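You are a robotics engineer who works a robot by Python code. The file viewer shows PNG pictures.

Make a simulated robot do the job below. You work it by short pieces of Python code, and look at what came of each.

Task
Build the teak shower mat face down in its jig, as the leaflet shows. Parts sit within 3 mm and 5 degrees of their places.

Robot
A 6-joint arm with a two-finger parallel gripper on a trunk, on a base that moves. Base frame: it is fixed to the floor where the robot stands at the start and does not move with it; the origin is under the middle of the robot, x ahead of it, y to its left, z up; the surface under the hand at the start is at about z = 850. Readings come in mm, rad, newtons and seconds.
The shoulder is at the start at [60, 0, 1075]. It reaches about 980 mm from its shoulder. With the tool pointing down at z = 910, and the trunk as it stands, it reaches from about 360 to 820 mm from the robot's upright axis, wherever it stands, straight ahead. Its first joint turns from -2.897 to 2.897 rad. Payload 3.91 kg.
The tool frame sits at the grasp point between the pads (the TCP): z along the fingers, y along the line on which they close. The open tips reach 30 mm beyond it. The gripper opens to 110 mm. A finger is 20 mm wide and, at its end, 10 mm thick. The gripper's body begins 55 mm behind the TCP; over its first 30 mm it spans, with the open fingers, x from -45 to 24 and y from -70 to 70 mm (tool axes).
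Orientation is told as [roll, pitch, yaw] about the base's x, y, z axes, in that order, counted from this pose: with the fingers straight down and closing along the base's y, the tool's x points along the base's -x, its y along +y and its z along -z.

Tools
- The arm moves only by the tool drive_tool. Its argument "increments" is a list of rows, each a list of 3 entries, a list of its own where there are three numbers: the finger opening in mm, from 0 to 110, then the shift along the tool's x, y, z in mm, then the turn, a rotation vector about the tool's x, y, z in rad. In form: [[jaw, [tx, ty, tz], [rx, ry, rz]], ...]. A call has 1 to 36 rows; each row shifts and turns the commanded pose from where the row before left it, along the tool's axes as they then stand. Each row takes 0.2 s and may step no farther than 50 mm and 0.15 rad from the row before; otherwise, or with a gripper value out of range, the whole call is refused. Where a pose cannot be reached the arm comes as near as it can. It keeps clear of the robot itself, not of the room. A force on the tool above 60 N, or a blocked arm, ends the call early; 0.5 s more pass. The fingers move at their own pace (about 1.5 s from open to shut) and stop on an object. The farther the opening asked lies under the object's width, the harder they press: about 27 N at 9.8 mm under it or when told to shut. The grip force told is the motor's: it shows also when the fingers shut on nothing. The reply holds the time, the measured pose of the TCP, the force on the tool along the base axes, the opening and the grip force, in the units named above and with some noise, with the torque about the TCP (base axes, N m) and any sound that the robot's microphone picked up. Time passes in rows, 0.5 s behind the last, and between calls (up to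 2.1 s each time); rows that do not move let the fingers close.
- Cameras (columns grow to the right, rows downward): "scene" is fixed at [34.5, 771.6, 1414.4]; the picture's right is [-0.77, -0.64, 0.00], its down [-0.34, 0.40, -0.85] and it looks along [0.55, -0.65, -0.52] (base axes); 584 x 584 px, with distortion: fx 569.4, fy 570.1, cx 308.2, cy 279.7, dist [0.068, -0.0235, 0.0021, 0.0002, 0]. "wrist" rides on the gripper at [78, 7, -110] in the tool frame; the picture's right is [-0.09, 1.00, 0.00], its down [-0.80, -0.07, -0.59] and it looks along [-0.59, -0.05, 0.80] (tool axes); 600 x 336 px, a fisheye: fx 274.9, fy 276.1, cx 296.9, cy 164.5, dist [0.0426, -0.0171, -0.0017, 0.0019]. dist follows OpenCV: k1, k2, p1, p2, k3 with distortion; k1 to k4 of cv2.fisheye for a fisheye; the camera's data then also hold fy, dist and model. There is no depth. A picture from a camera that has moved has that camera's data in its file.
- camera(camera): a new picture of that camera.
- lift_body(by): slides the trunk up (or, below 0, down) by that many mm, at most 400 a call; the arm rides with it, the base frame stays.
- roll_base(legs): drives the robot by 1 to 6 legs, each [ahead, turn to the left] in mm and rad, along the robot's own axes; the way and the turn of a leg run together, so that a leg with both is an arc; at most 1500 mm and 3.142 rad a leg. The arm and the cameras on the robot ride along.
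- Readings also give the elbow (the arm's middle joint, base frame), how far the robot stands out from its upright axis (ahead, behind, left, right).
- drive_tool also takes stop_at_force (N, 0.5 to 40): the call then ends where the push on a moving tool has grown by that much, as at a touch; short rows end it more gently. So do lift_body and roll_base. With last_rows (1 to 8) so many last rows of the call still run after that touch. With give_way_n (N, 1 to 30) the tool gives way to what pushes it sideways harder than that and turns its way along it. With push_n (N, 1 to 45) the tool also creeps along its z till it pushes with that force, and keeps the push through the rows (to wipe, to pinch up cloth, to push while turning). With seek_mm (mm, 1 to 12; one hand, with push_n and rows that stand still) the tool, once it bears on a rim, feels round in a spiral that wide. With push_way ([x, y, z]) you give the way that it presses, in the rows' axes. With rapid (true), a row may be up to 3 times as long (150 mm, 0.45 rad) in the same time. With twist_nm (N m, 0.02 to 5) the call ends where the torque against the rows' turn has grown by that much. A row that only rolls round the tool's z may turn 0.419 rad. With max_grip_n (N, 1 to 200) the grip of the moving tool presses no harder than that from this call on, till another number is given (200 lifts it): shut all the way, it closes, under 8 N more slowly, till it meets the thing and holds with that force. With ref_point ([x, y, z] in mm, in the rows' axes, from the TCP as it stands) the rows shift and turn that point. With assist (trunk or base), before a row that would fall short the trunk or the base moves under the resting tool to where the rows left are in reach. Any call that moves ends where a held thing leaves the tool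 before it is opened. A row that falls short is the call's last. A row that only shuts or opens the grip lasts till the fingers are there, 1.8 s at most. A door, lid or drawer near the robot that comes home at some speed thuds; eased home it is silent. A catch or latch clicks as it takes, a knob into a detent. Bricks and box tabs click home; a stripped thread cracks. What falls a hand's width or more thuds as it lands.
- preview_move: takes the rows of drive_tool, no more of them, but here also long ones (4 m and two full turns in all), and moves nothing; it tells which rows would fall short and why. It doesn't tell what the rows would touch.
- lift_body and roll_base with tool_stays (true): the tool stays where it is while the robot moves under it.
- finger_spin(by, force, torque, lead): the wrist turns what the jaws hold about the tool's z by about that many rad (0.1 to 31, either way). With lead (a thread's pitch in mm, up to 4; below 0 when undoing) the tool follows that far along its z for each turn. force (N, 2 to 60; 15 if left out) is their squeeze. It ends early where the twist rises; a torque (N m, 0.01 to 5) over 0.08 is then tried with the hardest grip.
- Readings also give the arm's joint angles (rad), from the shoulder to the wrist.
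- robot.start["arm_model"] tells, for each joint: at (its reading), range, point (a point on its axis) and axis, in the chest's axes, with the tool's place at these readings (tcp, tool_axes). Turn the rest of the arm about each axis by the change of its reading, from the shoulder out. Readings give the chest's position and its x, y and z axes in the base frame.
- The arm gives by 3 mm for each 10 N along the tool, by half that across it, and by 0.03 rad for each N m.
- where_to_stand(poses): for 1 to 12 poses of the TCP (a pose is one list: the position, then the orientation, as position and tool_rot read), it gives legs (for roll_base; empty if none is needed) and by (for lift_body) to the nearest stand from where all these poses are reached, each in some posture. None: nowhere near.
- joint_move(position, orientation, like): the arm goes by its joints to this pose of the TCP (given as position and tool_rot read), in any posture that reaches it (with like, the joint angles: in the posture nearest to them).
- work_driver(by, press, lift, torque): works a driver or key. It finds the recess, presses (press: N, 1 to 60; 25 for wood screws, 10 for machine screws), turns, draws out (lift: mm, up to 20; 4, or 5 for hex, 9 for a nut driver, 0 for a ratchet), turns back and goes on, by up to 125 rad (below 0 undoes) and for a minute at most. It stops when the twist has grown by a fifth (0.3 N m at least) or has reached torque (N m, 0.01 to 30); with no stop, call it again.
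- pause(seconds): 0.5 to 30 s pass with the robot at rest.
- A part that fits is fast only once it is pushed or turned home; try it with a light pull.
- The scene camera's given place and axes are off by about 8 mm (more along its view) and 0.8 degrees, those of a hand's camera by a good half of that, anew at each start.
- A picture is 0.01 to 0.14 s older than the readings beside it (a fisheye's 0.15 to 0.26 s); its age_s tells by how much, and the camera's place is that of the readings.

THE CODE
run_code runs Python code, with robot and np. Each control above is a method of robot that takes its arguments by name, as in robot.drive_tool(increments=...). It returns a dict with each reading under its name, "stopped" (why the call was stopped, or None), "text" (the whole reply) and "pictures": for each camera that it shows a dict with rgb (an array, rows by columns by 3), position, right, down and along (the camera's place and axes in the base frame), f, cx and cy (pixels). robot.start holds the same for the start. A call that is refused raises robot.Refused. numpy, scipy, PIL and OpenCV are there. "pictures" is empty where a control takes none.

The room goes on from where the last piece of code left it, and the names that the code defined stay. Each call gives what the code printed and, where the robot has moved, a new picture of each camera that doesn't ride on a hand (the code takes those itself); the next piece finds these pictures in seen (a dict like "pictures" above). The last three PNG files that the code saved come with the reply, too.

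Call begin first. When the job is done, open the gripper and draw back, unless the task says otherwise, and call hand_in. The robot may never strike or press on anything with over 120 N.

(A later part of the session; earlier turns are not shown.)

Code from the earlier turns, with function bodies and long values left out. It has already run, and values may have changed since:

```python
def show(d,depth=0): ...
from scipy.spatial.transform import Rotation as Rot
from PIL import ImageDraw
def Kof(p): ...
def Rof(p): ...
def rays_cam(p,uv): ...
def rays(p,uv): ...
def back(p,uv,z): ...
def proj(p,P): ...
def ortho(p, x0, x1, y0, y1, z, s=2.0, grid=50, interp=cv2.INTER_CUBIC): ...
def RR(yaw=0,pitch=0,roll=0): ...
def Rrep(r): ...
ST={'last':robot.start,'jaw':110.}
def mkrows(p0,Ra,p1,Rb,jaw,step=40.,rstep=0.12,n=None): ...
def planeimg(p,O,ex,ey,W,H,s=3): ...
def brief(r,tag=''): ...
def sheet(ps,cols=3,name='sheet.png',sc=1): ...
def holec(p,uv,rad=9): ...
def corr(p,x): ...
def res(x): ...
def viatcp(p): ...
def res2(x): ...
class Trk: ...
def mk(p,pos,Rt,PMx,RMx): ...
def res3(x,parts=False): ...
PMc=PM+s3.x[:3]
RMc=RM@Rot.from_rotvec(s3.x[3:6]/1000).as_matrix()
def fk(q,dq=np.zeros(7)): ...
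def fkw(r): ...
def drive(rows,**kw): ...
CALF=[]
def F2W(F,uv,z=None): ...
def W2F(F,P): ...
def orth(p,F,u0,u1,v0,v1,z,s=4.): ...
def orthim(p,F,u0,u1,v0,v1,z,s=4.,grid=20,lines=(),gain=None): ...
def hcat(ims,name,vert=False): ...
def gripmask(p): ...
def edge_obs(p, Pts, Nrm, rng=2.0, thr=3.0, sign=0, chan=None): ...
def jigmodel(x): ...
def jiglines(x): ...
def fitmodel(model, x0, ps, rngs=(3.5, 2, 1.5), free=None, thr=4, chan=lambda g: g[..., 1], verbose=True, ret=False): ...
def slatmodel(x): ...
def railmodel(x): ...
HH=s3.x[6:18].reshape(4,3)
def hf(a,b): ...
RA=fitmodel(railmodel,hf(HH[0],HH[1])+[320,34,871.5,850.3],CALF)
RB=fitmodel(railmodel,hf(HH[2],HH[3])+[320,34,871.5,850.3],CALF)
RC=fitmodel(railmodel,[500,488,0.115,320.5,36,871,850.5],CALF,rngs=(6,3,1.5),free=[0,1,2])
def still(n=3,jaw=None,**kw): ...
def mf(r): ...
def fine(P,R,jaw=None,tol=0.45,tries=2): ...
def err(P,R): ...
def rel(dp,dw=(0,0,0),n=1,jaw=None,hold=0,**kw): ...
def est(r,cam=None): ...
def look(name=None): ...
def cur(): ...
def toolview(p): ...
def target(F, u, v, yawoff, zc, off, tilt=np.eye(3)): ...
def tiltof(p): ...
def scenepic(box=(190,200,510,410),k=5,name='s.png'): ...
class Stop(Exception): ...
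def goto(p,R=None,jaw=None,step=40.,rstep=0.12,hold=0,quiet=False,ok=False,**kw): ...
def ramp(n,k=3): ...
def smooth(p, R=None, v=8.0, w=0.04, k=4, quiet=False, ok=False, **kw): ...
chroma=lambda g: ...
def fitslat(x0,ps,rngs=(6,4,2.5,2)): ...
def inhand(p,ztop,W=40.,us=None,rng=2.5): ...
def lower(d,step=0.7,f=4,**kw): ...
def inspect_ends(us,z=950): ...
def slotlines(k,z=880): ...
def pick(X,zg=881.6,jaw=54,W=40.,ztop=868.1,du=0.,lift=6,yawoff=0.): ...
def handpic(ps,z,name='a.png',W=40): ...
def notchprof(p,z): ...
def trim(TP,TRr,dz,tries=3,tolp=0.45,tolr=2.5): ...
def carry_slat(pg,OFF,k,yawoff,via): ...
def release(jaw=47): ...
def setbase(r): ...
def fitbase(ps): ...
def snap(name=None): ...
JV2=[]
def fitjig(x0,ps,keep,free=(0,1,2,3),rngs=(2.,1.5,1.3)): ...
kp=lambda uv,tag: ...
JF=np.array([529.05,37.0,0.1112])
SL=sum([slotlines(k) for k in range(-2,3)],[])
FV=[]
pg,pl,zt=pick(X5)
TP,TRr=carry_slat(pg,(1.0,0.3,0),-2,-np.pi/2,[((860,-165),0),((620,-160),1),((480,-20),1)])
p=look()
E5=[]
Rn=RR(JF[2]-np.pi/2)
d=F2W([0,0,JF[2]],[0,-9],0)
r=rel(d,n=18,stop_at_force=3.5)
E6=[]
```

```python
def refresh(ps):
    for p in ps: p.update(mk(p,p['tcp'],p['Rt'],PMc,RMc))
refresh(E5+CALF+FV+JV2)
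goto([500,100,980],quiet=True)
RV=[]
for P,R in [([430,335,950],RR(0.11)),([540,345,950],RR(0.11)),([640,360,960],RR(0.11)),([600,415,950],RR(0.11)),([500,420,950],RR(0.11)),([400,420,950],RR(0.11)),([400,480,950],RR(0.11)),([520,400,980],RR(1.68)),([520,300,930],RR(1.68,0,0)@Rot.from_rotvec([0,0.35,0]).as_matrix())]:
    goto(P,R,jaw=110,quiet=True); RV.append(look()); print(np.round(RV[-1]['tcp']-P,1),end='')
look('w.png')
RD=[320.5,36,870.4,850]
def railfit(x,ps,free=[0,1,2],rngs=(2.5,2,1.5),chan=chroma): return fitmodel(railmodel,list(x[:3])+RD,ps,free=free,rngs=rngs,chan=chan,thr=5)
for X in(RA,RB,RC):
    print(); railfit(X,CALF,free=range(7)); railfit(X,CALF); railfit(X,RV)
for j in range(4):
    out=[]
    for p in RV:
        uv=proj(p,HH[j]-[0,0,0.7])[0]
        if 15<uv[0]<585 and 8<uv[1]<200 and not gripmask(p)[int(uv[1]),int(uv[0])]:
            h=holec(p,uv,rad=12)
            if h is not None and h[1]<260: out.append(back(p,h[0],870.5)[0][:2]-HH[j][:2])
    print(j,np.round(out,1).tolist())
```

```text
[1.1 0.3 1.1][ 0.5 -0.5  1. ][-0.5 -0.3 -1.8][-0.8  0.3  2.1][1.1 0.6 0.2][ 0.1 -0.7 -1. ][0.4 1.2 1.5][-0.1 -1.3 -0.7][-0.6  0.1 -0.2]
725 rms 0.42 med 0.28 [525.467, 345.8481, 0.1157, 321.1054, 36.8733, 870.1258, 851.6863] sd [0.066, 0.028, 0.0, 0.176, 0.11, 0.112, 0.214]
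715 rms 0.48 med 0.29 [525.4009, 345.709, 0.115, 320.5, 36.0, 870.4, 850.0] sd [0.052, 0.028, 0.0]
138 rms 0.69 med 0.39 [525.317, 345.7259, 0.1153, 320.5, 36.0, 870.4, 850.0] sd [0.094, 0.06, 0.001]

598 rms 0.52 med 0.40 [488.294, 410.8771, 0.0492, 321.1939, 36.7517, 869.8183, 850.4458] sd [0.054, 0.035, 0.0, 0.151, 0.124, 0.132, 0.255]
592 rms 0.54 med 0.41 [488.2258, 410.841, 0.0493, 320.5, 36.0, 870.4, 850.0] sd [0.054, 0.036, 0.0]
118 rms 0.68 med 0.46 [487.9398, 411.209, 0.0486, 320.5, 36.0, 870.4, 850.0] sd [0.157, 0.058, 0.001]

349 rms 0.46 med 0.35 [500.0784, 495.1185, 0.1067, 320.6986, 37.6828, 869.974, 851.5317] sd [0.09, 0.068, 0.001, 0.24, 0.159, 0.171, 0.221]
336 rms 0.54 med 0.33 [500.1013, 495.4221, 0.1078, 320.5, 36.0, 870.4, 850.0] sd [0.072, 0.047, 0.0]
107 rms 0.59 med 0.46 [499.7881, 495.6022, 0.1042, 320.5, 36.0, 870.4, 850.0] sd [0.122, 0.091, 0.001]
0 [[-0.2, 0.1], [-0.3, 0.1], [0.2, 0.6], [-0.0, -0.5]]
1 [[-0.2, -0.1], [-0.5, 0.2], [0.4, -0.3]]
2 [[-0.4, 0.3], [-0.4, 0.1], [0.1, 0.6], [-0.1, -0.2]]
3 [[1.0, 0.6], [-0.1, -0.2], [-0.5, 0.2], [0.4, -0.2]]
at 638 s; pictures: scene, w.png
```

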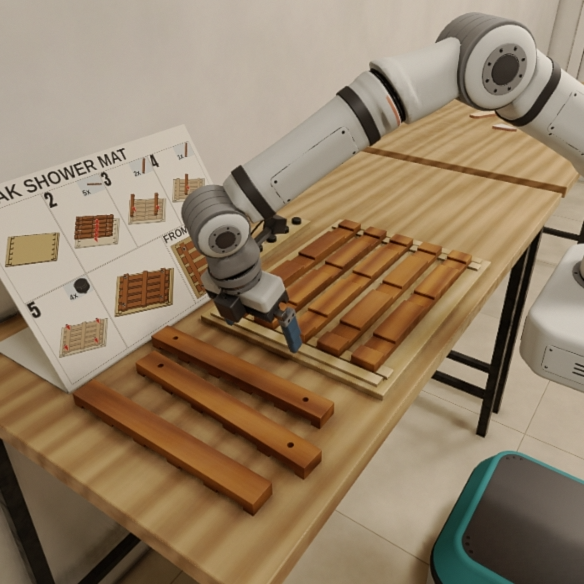

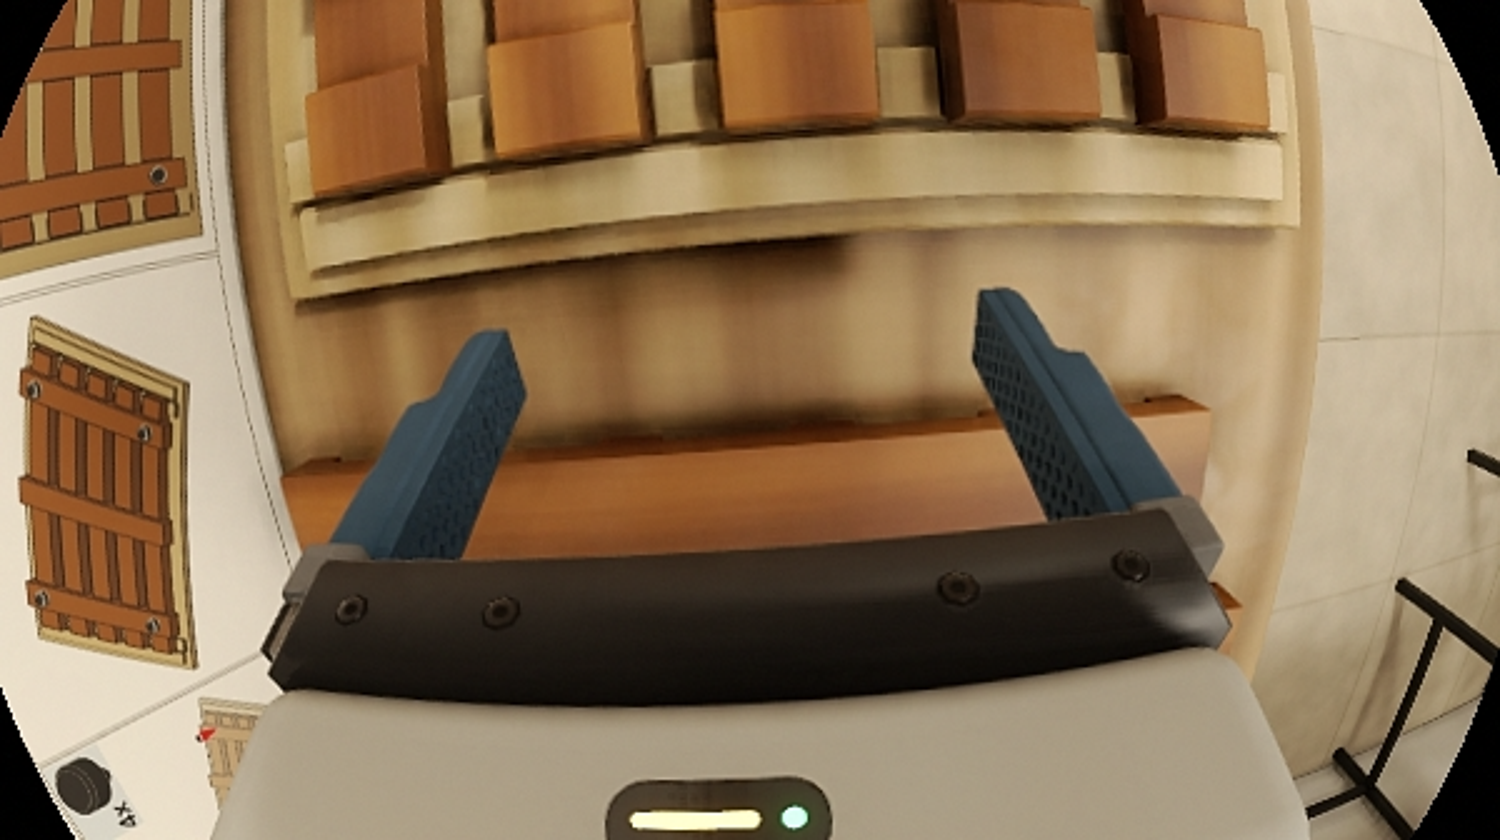

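```python
goto([520,290,960],RR(1.68),quiet=True)
goto([525,295,930],RR(1.68)@Rot.from_rotvec([0,-0.55,0]).as_matrix(),quiet=True); p=look()
RA=np.array([524.75,345.5,0.1136]); RB=np.array([487.6,410.3,0.0447]); RC=np.array([499.4,495.0,0.104])
O=F2W(RA,[170,-18],876); ex=F2W([0,0,RA[2]],[-1,0],0)
im=planeimg(p,O,ex,np.array([0,0,-1.]),340,34,s=5.5); d=ImageDraw.Draw(im)
for k in range(-2,3):
    for e in(-20,20): x=(170-(62*k+e))*5.5; d.line([x,150,x,187],fill=(0,255,255))
for z in(850,856,870): d.line([0,(876-z)*5.5,40,(876-z)*5.5],fill=(0,255,255))
im.save('a.png')
goto([520,300,970],RR(0.11),quiet=True)
```

```text
at 644 s; pictures: scene, a.png
```

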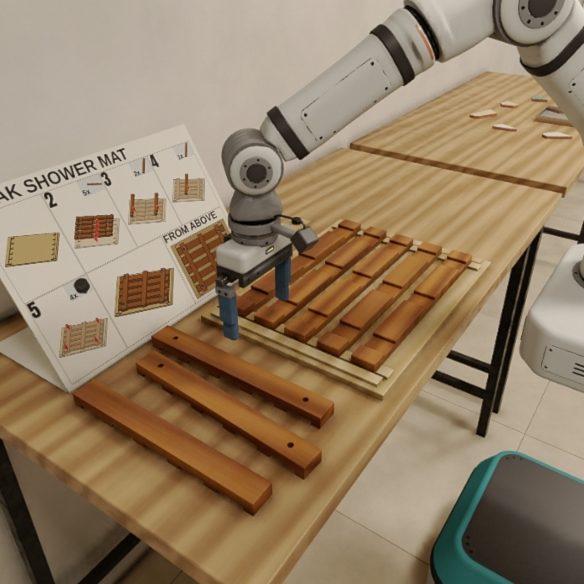

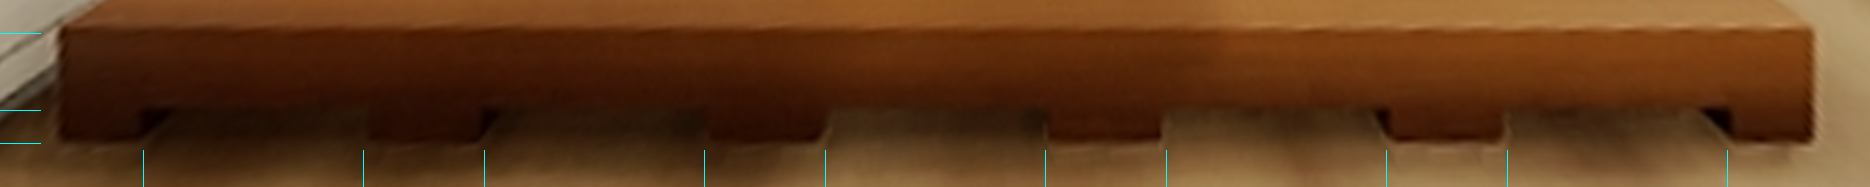

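```python
def pickrail(X,du=-31,zg=887.):
    G=F2W(X[:3],[du,0],zg); RG=RR(X[2])
    goto(G+[0,0,55],RG,jaw=48,quiet=True); goto(G+[0,0,18],RG,step=8,quiet=True)
    ph=look()
    goto(G+[0,0,5],RG,step=4,quiet=True,stop_at_force=5); goto(G,RG,step=2,quiet=True,stop_at_force=5)
    p0=look(); r=still(4,jaw=0); pg=look(); brief(pg['read'],'grip'); z=870-pg['tcp'][2]
    print('tcp in rail frame',W2F(X,p0['tcp']),W2F(X,pg['tcp']),'err',err(G,RG),'inhand',inhand(pg,z,36))
    smooth(pg['tcp']+[0,0,6],v=2,quiet=True); pl=look(); print('lifted',W2F(X,pl['tcp']),pl['read']['mean force'],pl['read']['wrist_torque'],pl['width'],inhand(pl,z,36))
    return pg,pl,z
pg,pl,zt=pickrail(RA)
robot.pause(seconds=3); pl2=look('w.png'); print(inhand(pl2,zt,36),pl2['read']['wrist_torque'])
sq=scenepic(box=(130,300,360,450),k=6)
```

```text
grip t 651.3 p [493.9, 340.9, 886.0] rot [-0.002, -0.004, 0.118] F [-0.4, 0.3, -0.6] T [0.02, -0.17, -0.02] w 35.4 g 26.9 stop None
    > mean force: [-0.15, -0.44, 0.4]
tcp in rail frame [-31.22   0.86] [-31.24   0.42] err [-0.29  0.39 -0.23 -0.99 -3.57  5.49] inhand [ 0.45 -4.8  36.74  0.2  35.  ]
lifted [-30.41   0.34] [0.19, 0.14, -1.08] [-0.01, 0.05, 0.01] 35.4 [ 0.14 -9.42 36.69  0.14 35.  ]
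[ 0.2  -8.36 36.68  0.14 35.  ] [-0.01, 0.04, -0.05]
at 657 s; pictures: scene, w.png, s.png
```

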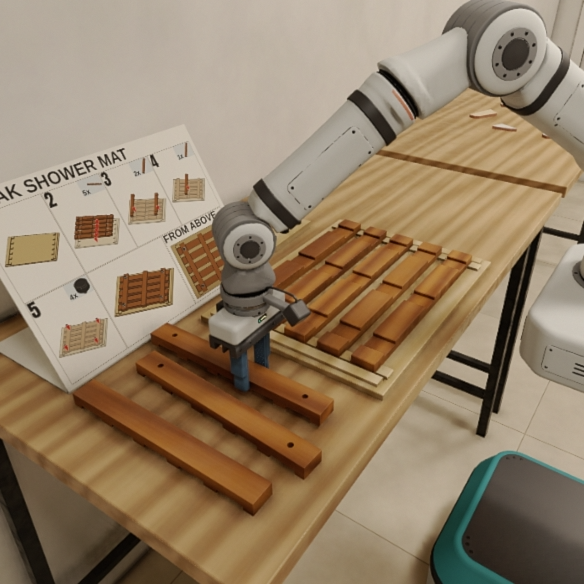

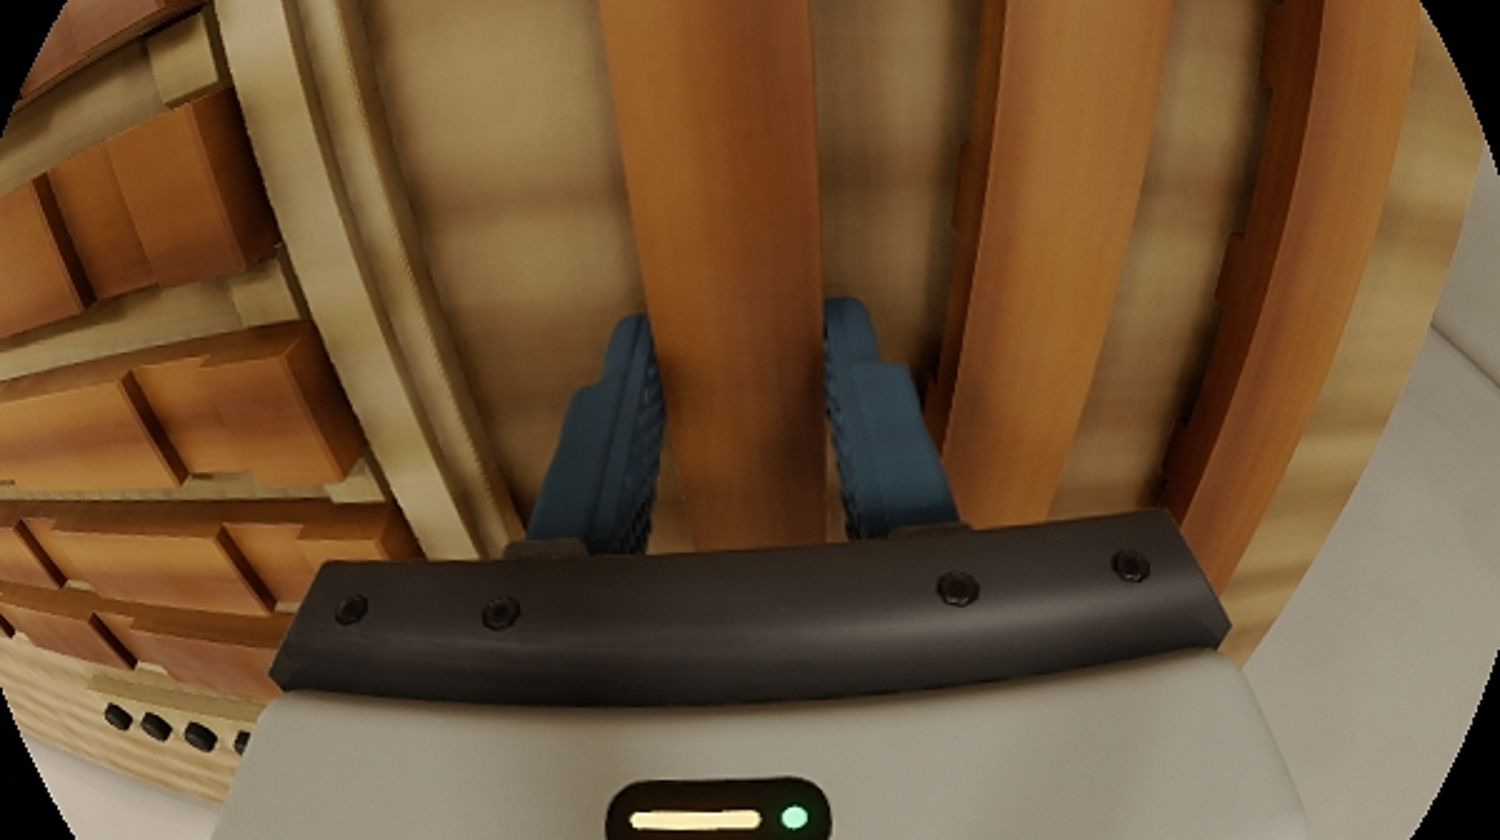

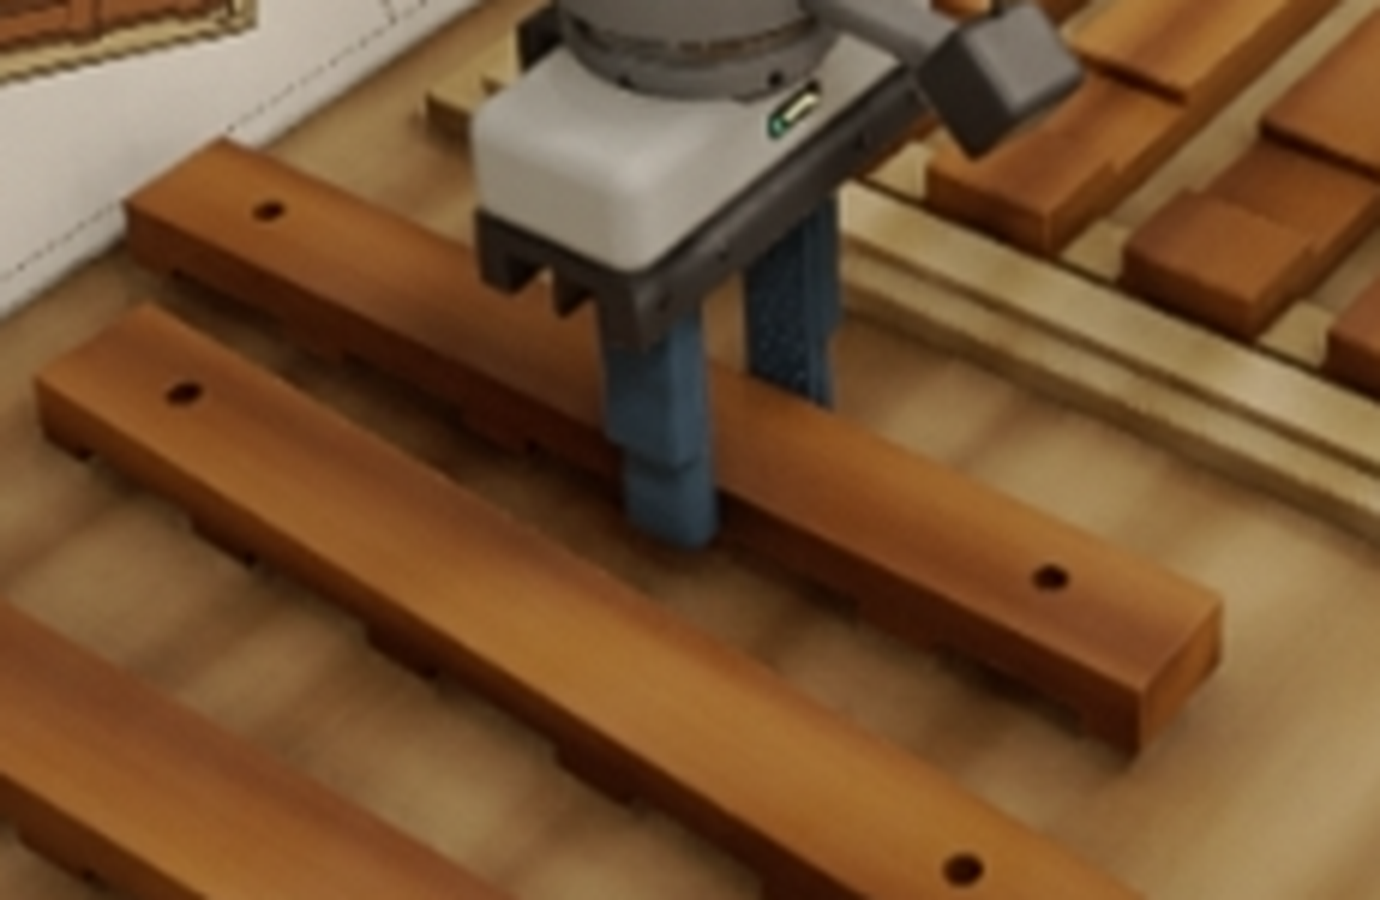

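```python
def carry_rail(pg,du,v,via,lift=42,u=0.3):
    TP,TRr=target(JF,u,v,0,pg['tcp'][2]+18,(du,0.2,0),tiltof(pg))
    p0,Ra=cur(); zc=pg['tcp'][2]+lift
    smooth([p0[0],p0[1],zc],v=5,quiet=True)
    for xy in via: smooth([xy[0],xy[1],zc],TRr,v=8,w=0.02,quiet=True)
    smooth([TP[0],TP[1],zc],TRr,v=8,w=0.02,quiet=True)
    smooth(TP+[0,0,15],TRr,v=3,quiet=True,stop_at_force=4); p=trim(TP,TRr,15); print(inhand(p,zt,36))
    return TP,TRr,p
TP,TRr,p=carry_rail(pg,31.0,-150.6,[(490,250)])
NL=lambda v:[[[-160,v+18.25],[160,v+18.25]],[[-160,v-18.25],[160,v-18.25]]]
orthim(p,JF,-115,35,-215,-85,880,s=7,grid=10,lines=SL+NL(-150.6)).save('a.png')
sq=scenepic()
```

```text
trim 3 [ 0.23  0.11 -0.31 -7.85 -0.18 -1.16]
[ 1.03  5.59 37.78  0.08 23.  ]
at 680 s; pictures: scene, a.png, s.png
```

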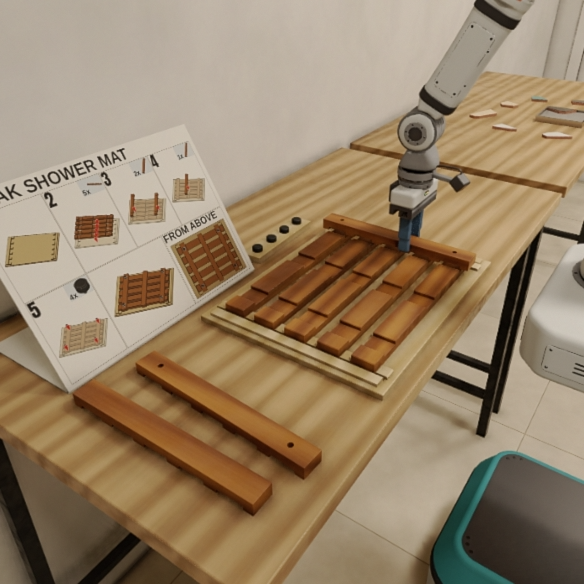

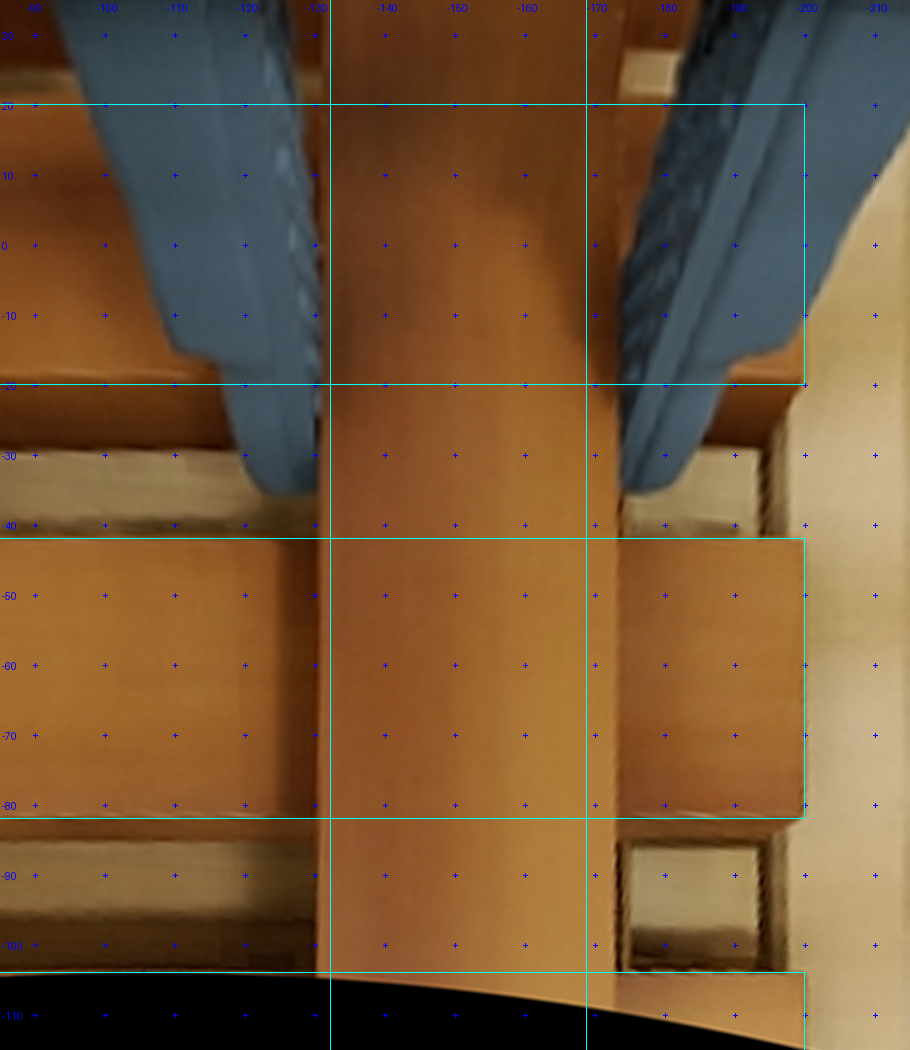

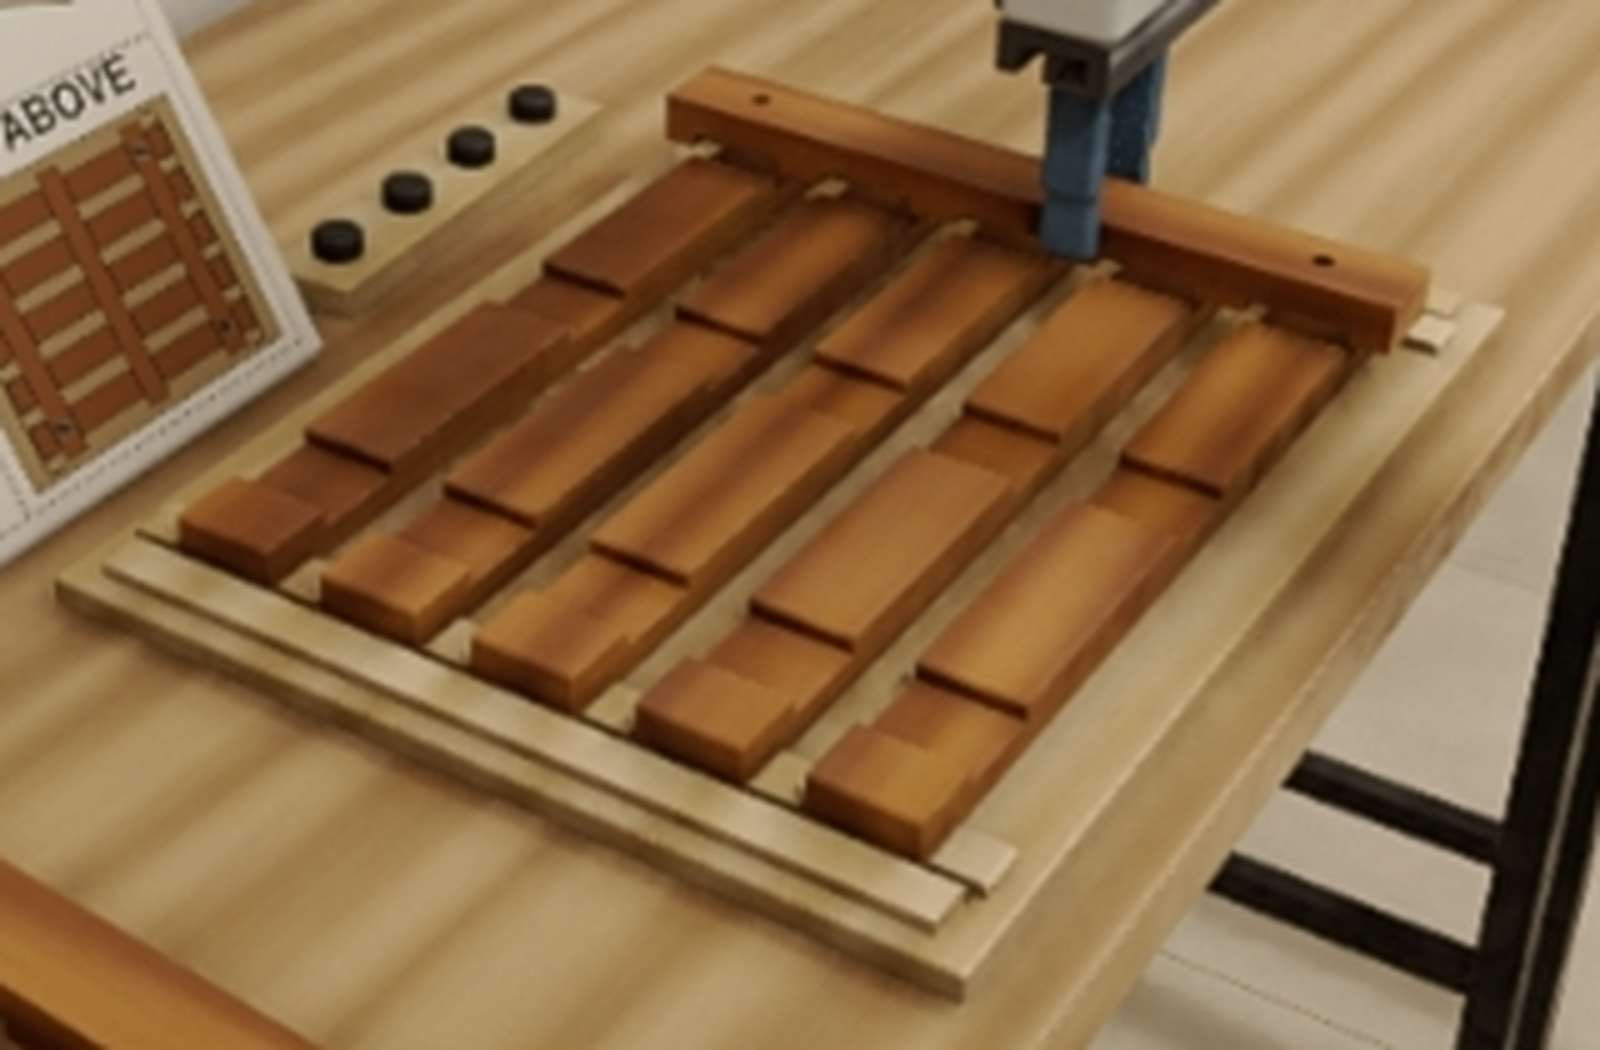

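```python
rel([0,0.2,0],[0.003,0,0],n=2)
lower(16,step=0.6); p=look(); print(err(TP,TRr),inhand(p,zt,36))
sq=scenepic()
```

```text
lower: stopped in row 19: the force on the tool changed b F [0.06, 0.39, -0.49] T [-0.01, 0.04, 0.05] w 35.4
[ 0.31  0.16  5.5  -0.65  3.4   1.9 ] [ 0.91  6.83 37.91  0.15 24.  ]
at 686 s; pictures: scene, s.png
```

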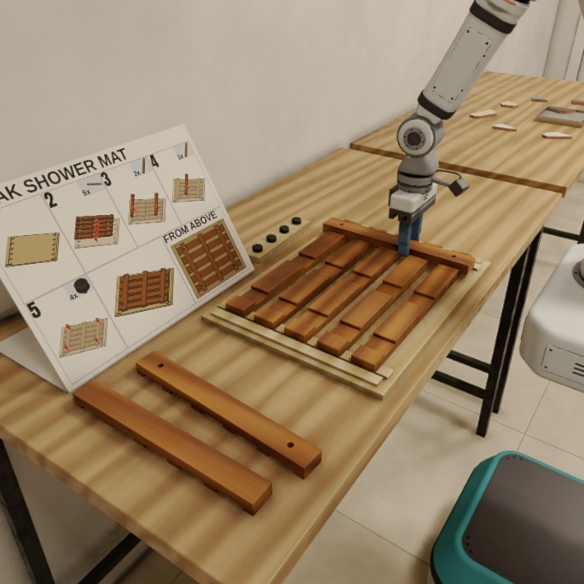

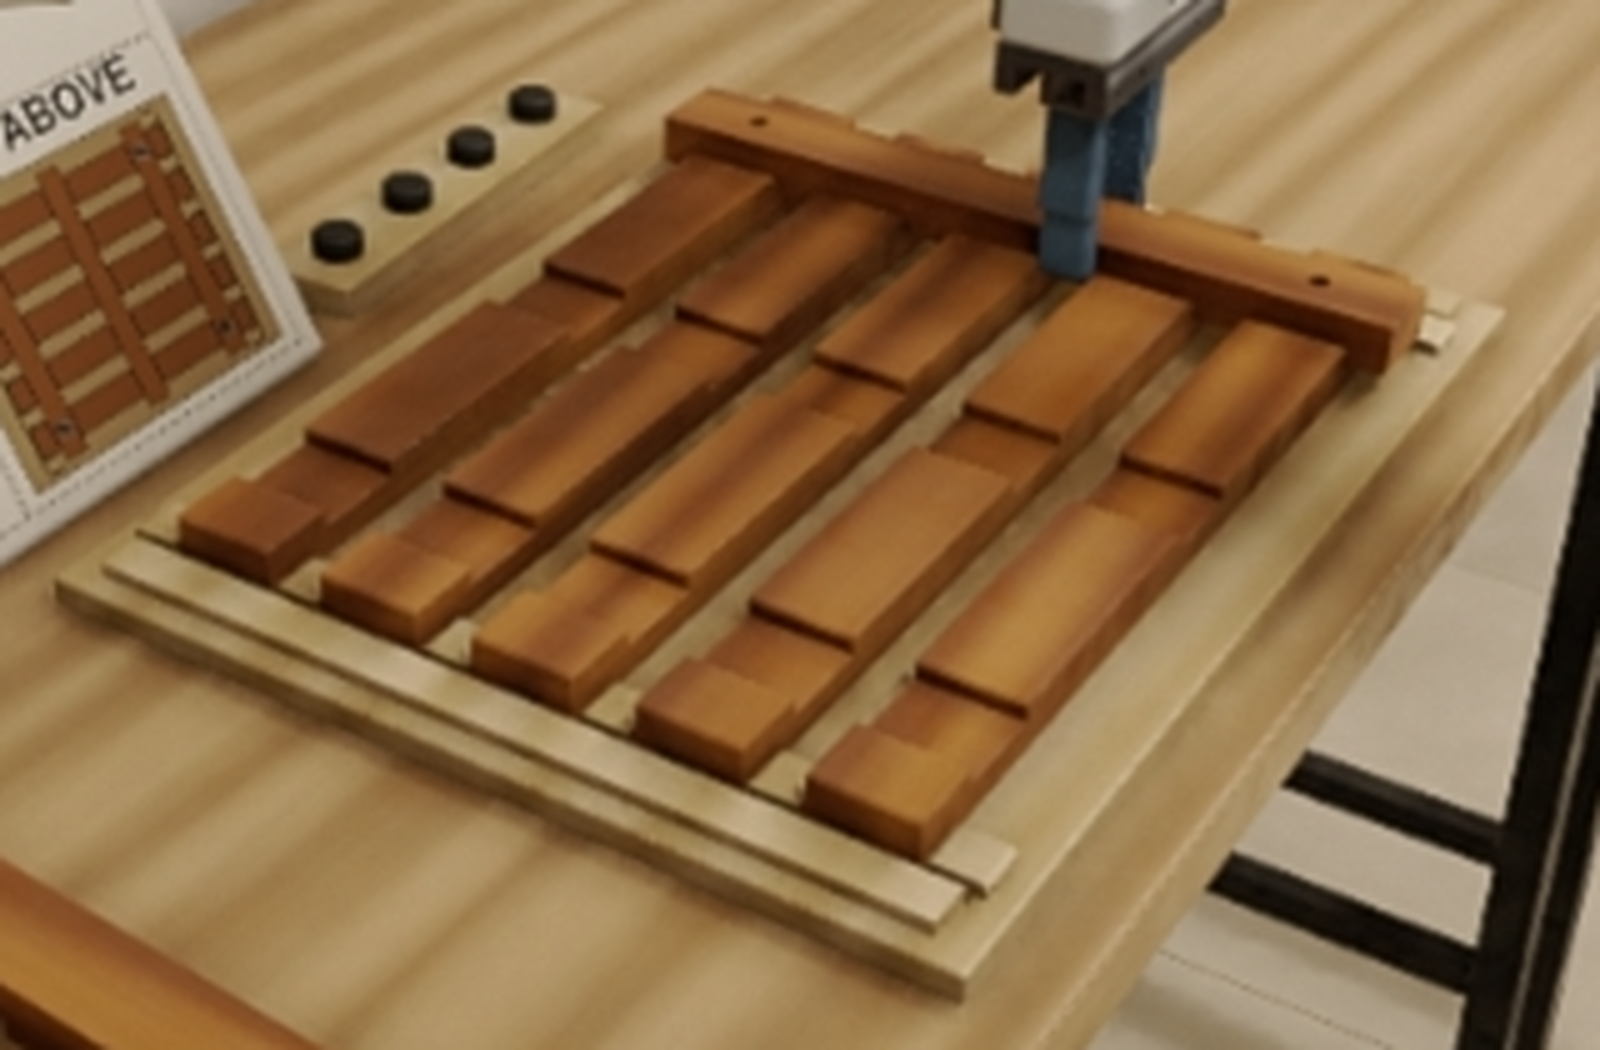

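```python
def state(tag=''):
    r=ST['last']; e=err(TP,TRr); F=mf(r); T=np.array(r['wrist_torque'])
    print(tag,'uv',W2F([0,0,JF[2]],e[:2]),'z %.1f'%e[2],'rot',e[3:],'Fuv',W2F([0,0,JF[2]],F[:2]),'Fz %.1f'%F[2],'T',T,(r['stopped'] or '')[:40]); return e,F,T
for k in range(5):
    rel([0,0,-0.8],n=2,hold=4); e,F,T=state()
    if F[2]>9: break
```

```text
uv [0.38 0.28] z 4.7 rot [-0.89  4.72  1.4 ] Fuv [ 0.09 -0.01] Fz -1.3 T [-0.02  0.09  0.06] 
 uv [ 0.29 -0.08] z 4.2 rot [-1.    5.21  1.4 ] Fuv [-0.09  0.03] Fz -0.8 T [-0.02  0.05  0.06] 
 uv [0.05 0.36] z 3.2 rot [-1.    5.21  1.4 ] Fuv [-0.27 -0.37] Fz -1.0 T [0.01 0.02 0.08] 
 uv [0.23 0.38] z 2.8 rot [-0.89  4.72  1.4 ] Fuv [-0.05 -0.29] Fz -0.9 T [-0.04  0.07  0.01] 
 uv [0.33 0.11] z 1.5 rot [-0.99  5.21  1.4 ] Fuv [-0.23 -0.15] Fz -1.3 T [0.   0.07 0.03]
at 693 s; pictures: scene
```

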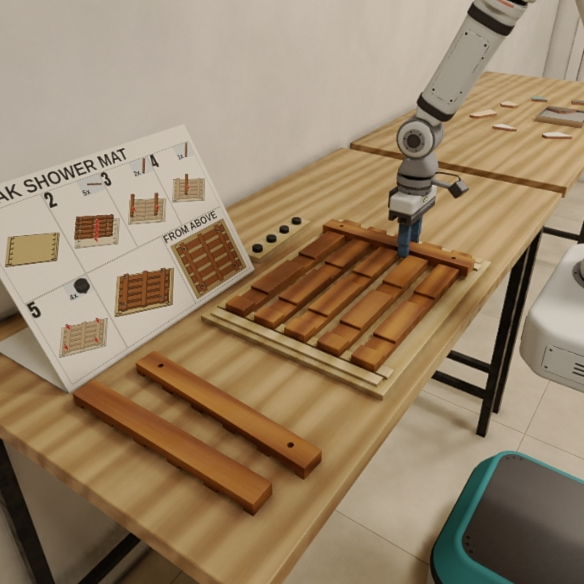

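```python
for k in range(9):
    rel([0,0,-0.8],n=2,hold=4); e,F,T=state()
    if F[2]>11: break
sq=scenepic()
```

```text
uv [0.51 0.18] z 0.6 rot [-0.99  5.21  0.41] Fuv [-0.35 -0.24] Fz -1.2 T [-0.06  0.04  0.04] 
 uv [0.05 0.31] z 0.4 rot [-0.54  2.25  0.41] Fuv [-0.24 -0.45] Fz 0.1 T [-0.01 -0.07  0.02] 
 uv [0.67 0.26] z 0.3 rot [0.02 0.26 1.32] Fuv [-1.11 -0.14] Fz 2.5 T [ 0.01 -0.26  0.02] 
 uv [0.31 0.35] z 0.2 rot [-0.15  3.3  -0.09] Fuv [-0.33 -0.09] Fz 2.9 T [-0.01 -0.21 -0.01] 
 uv [0.62 0.36] z 0.2 rot [0.08 2.32 0.41] Fuv [1.24 2.07] Fz 6.3 T [-0.03 -0.2  -0.05] 
 uv [0.62 0.36] z 0.2 rot [ 0.08  2.32 -0.09] Fuv [-1.05 -0.19] Fz 9.1 T [ 0.01 -0.25 -0.07] 
 uv [0.62 0.36] z 0.1 rot [ 0.08  2.32 -0.09] Fuv [-0.68 -0.07] Fz 11.4 T [-0.03  0.12  0.02]
at 702 s; pictures: scene, s.png
```

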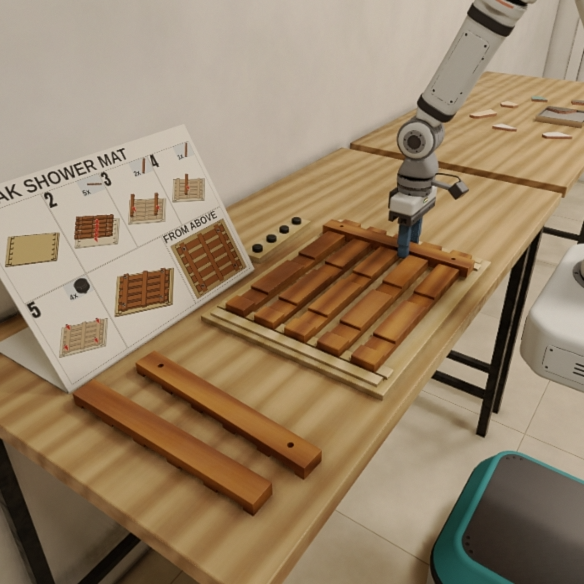

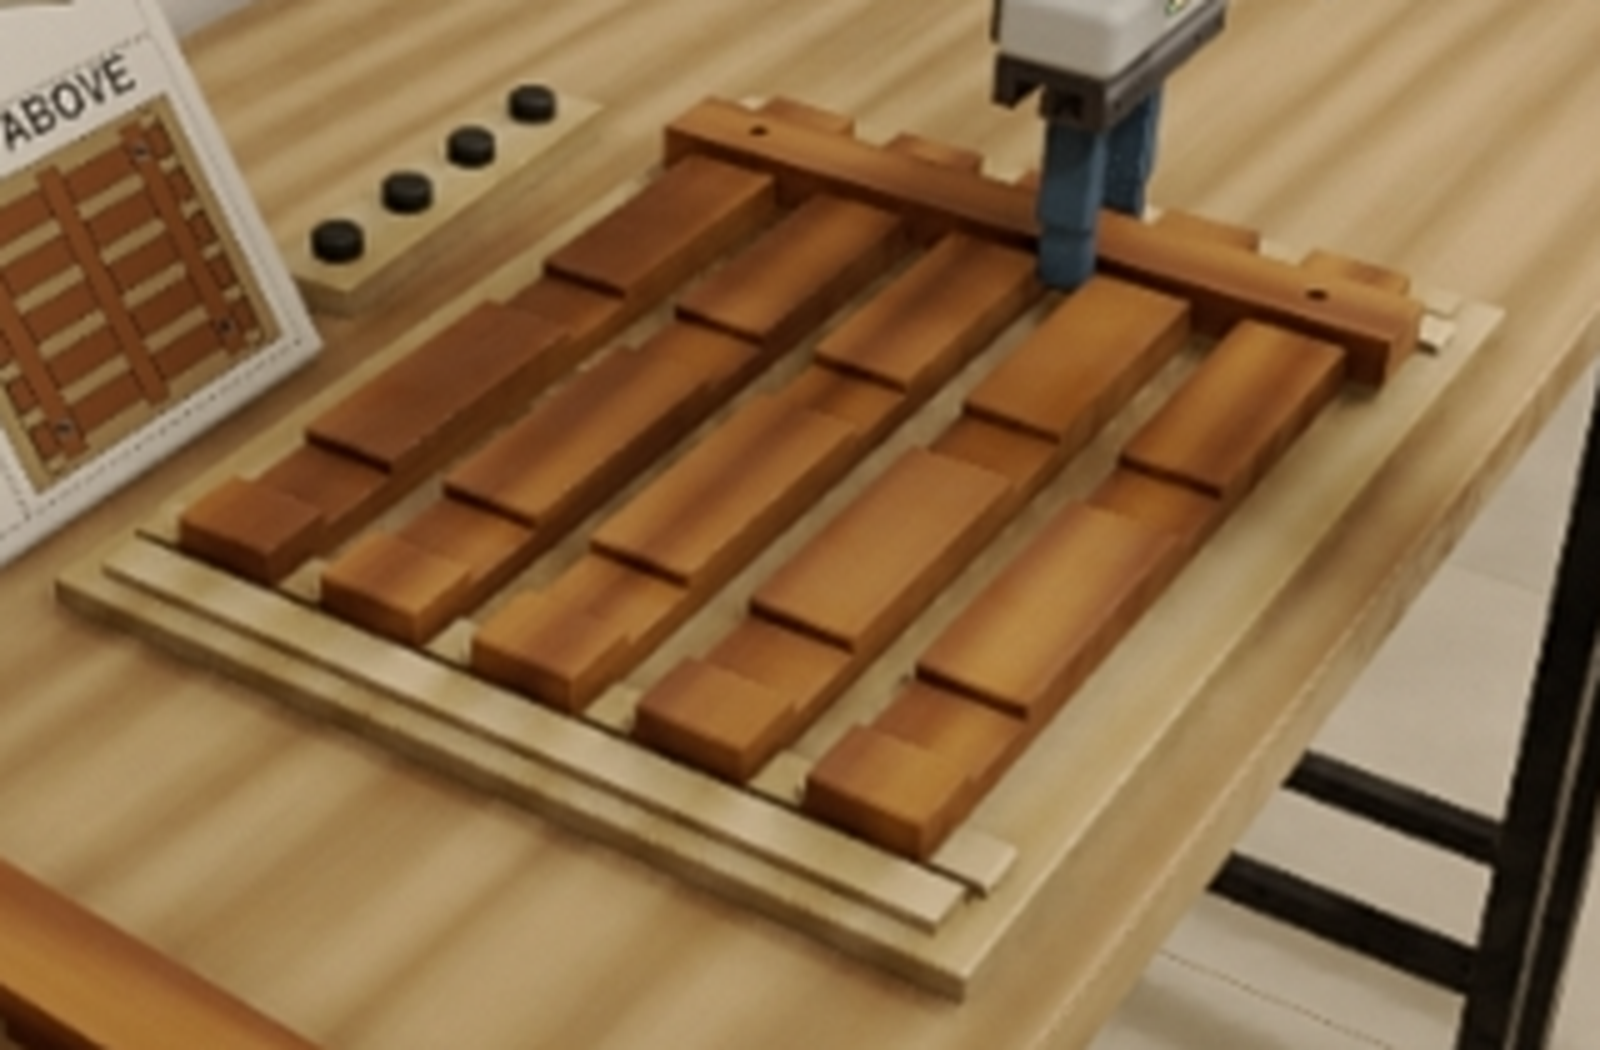

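```python
def release_rail(back_=3.3):
    rel([0,0,back_],n=4,hold=3); state('unloaded')
    r=still(3,jaw=46); r=rel([0,0,20],n=8,stop_at_force=5)
    if r['stopped']: brief(r); raise Stop()
    goto(cur()[0]+[0,0,45],quiet=True)
release_rail()
goto([500,200,975],quiet=True)
pg,pl,zt=pickrail(RB)
```

```text
unloaded uv [0.6  0.32] z 0.3 rot [0.3  1.35 1.41] Fuv [0.86 0.88] Fz 3.5 T [0.   0.27 0.02] 
grip t 718.1 p [456.4, 409.1, 887.3] rot [0.0, -0.006, 0.045] F [-0.4, -0.6, -1.1] T [0.01, -0.19, -0.05] w 35.2 g 26.9 stop None
    > mean force: [0.0, -0.77, 0.41]
tcp in rail frame [-30.85   0.96] [-31.7    0.12] err [-0.7   0.09  0.33  1.19 -5.02 -0.31] inhand [ 0.97  7.38 36.48  0.16 35.  ]
lifted [-31.5    0.46] [-0.17, -0.05, -1.16] [0.02, 0.0, -0.01] 35.2 [ 0.92  6.92 36.49  0.14 34.  ]
at 720 s; pictures: scene
```

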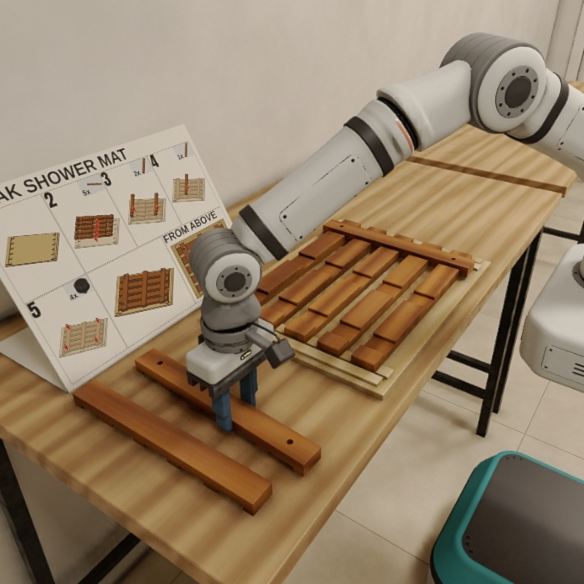

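```python
TP,TRr,p=carry_rail(pg,31.3,149.6,[(470,300)],u=0.5)
def seat(fmax=11,nmax=20):
    lower(cur()[0][2]-TP[2]+1,step=0.6); state()
    for k in range(nmax):
        r=rel([0,0,-0.8],n=2,hold=3); e,F,T=state()
        if F[2]>fmax or r['stopped']: break
    return e
e=seat()
sq=scenepic()
```

```text
trim 0 [ 0.34  0.06 -0.32  2.22 -3.59  0.28]
[ 0.7   8.   38.23  0.12 31.  ]
lower: stopped in row 18: the force on the tool changed b F [-0.89, 0.04, -0.2] T [-0.03, 0.05, 0.03] w 35.2
 uv [-0.45 -0.19] z 5.8 rot [0.39 1.44 1.75] Fuv [-0.88  0.14] Fz -0.2 T [-0.03  0.05  0.03] 
 uv [-0.39 -0.52] z 5.1 rot [0.11 3.77 0.05] Fuv [-0.57 -0.31] Fz -0.3 T [0.   0.11 0.03] 
 uv [-0.83 -0.22] z 3.8 rot [0.01 1.77 2.75] Fuv [-0.4   0.46] Fz -1.3 T [ 0.01  0.02 -0.03] 
 uv [-0.8   0.19] z 2.6 rot [0.01 1.77 0.75] Fuv [-0.17  0.29] Fz -0.8 T [-0.01  0.02  0.  ] 
 uv [-0.33  0.1 ] z 2.5 rot [0.77 1.12 0.75] Fuv [-0.64 -0.01] Fz -1.5 T [ 0.    0.06 -0.02] 
 uv [ 0.12 -0.61] z 2.0 rot [0.59 1.67 0.85] Fuv [-1.    1.11] Fz -0.7 T [ 0.03  0.05 -0.02] 
 uv [ 0.33 -0.31] z 1.1 rot [0.77 1.12 0.76] Fuv [-0.35 -0.16] Fz -1.1 T [ 0.03  0.04 -0.01] 
 uv [-0.29 -0.07] z 0.1 rot [0.12 0.01 0.56] Fuv [-0.6  -0.14] Fz -0.4 T [-0.02 -0.02  0.02] 
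 uv [-0.02  0.18] z 0.3 rot [ 0.5  -0.32  1.56] Fuv [-0.19  0.08] Fz 0.5 T [ 0.01 -0.21 -0.03] 
 uv [-0.02  0.15] z 0.2 rot [ 0.5  -0.32  0.56] Fuv [-0.17 -0.2 ] Fz 4.8 T [-0.07 -0.08 -0.12] 
 uv [-0.02  0.15] z 0.2 rot [ 0.5  -0.32  0.56] Fuv [-0.29 -0.88] Fz 5.2 T [-0.01  0.1   0.07] 
 uv [-0.02  0.15] z 0.2 rot [ 0.06 -0.87  0.56] Fuv [-1.04 -0.66] Fz 7.8 T [-0.08 -0.09 -0.13] 
 uv [-0.21 -0.02] z -0.5 rot [-0.69 -0.22  0.56] Fuv [-1.48 -0.62] Fz 9.9 T [-0.09  0.1   0.07] 
 uv [ 0.14 -0.05] z -0.5 rot [ 0.06 -0.87  0.56] Fuv [-0.56 -0.73] Fz 9.9 T [-0.08 -0.09 -0.11] 
 uv [ 0.14 -0.05] z -0.5 rot [ 0.06 -0.87  0.56] Fuv [-1.39 -1.06] Fz 11.7 T [-0.09  0.26  0.03]
at 754 s; pictures: scene, s.png
```

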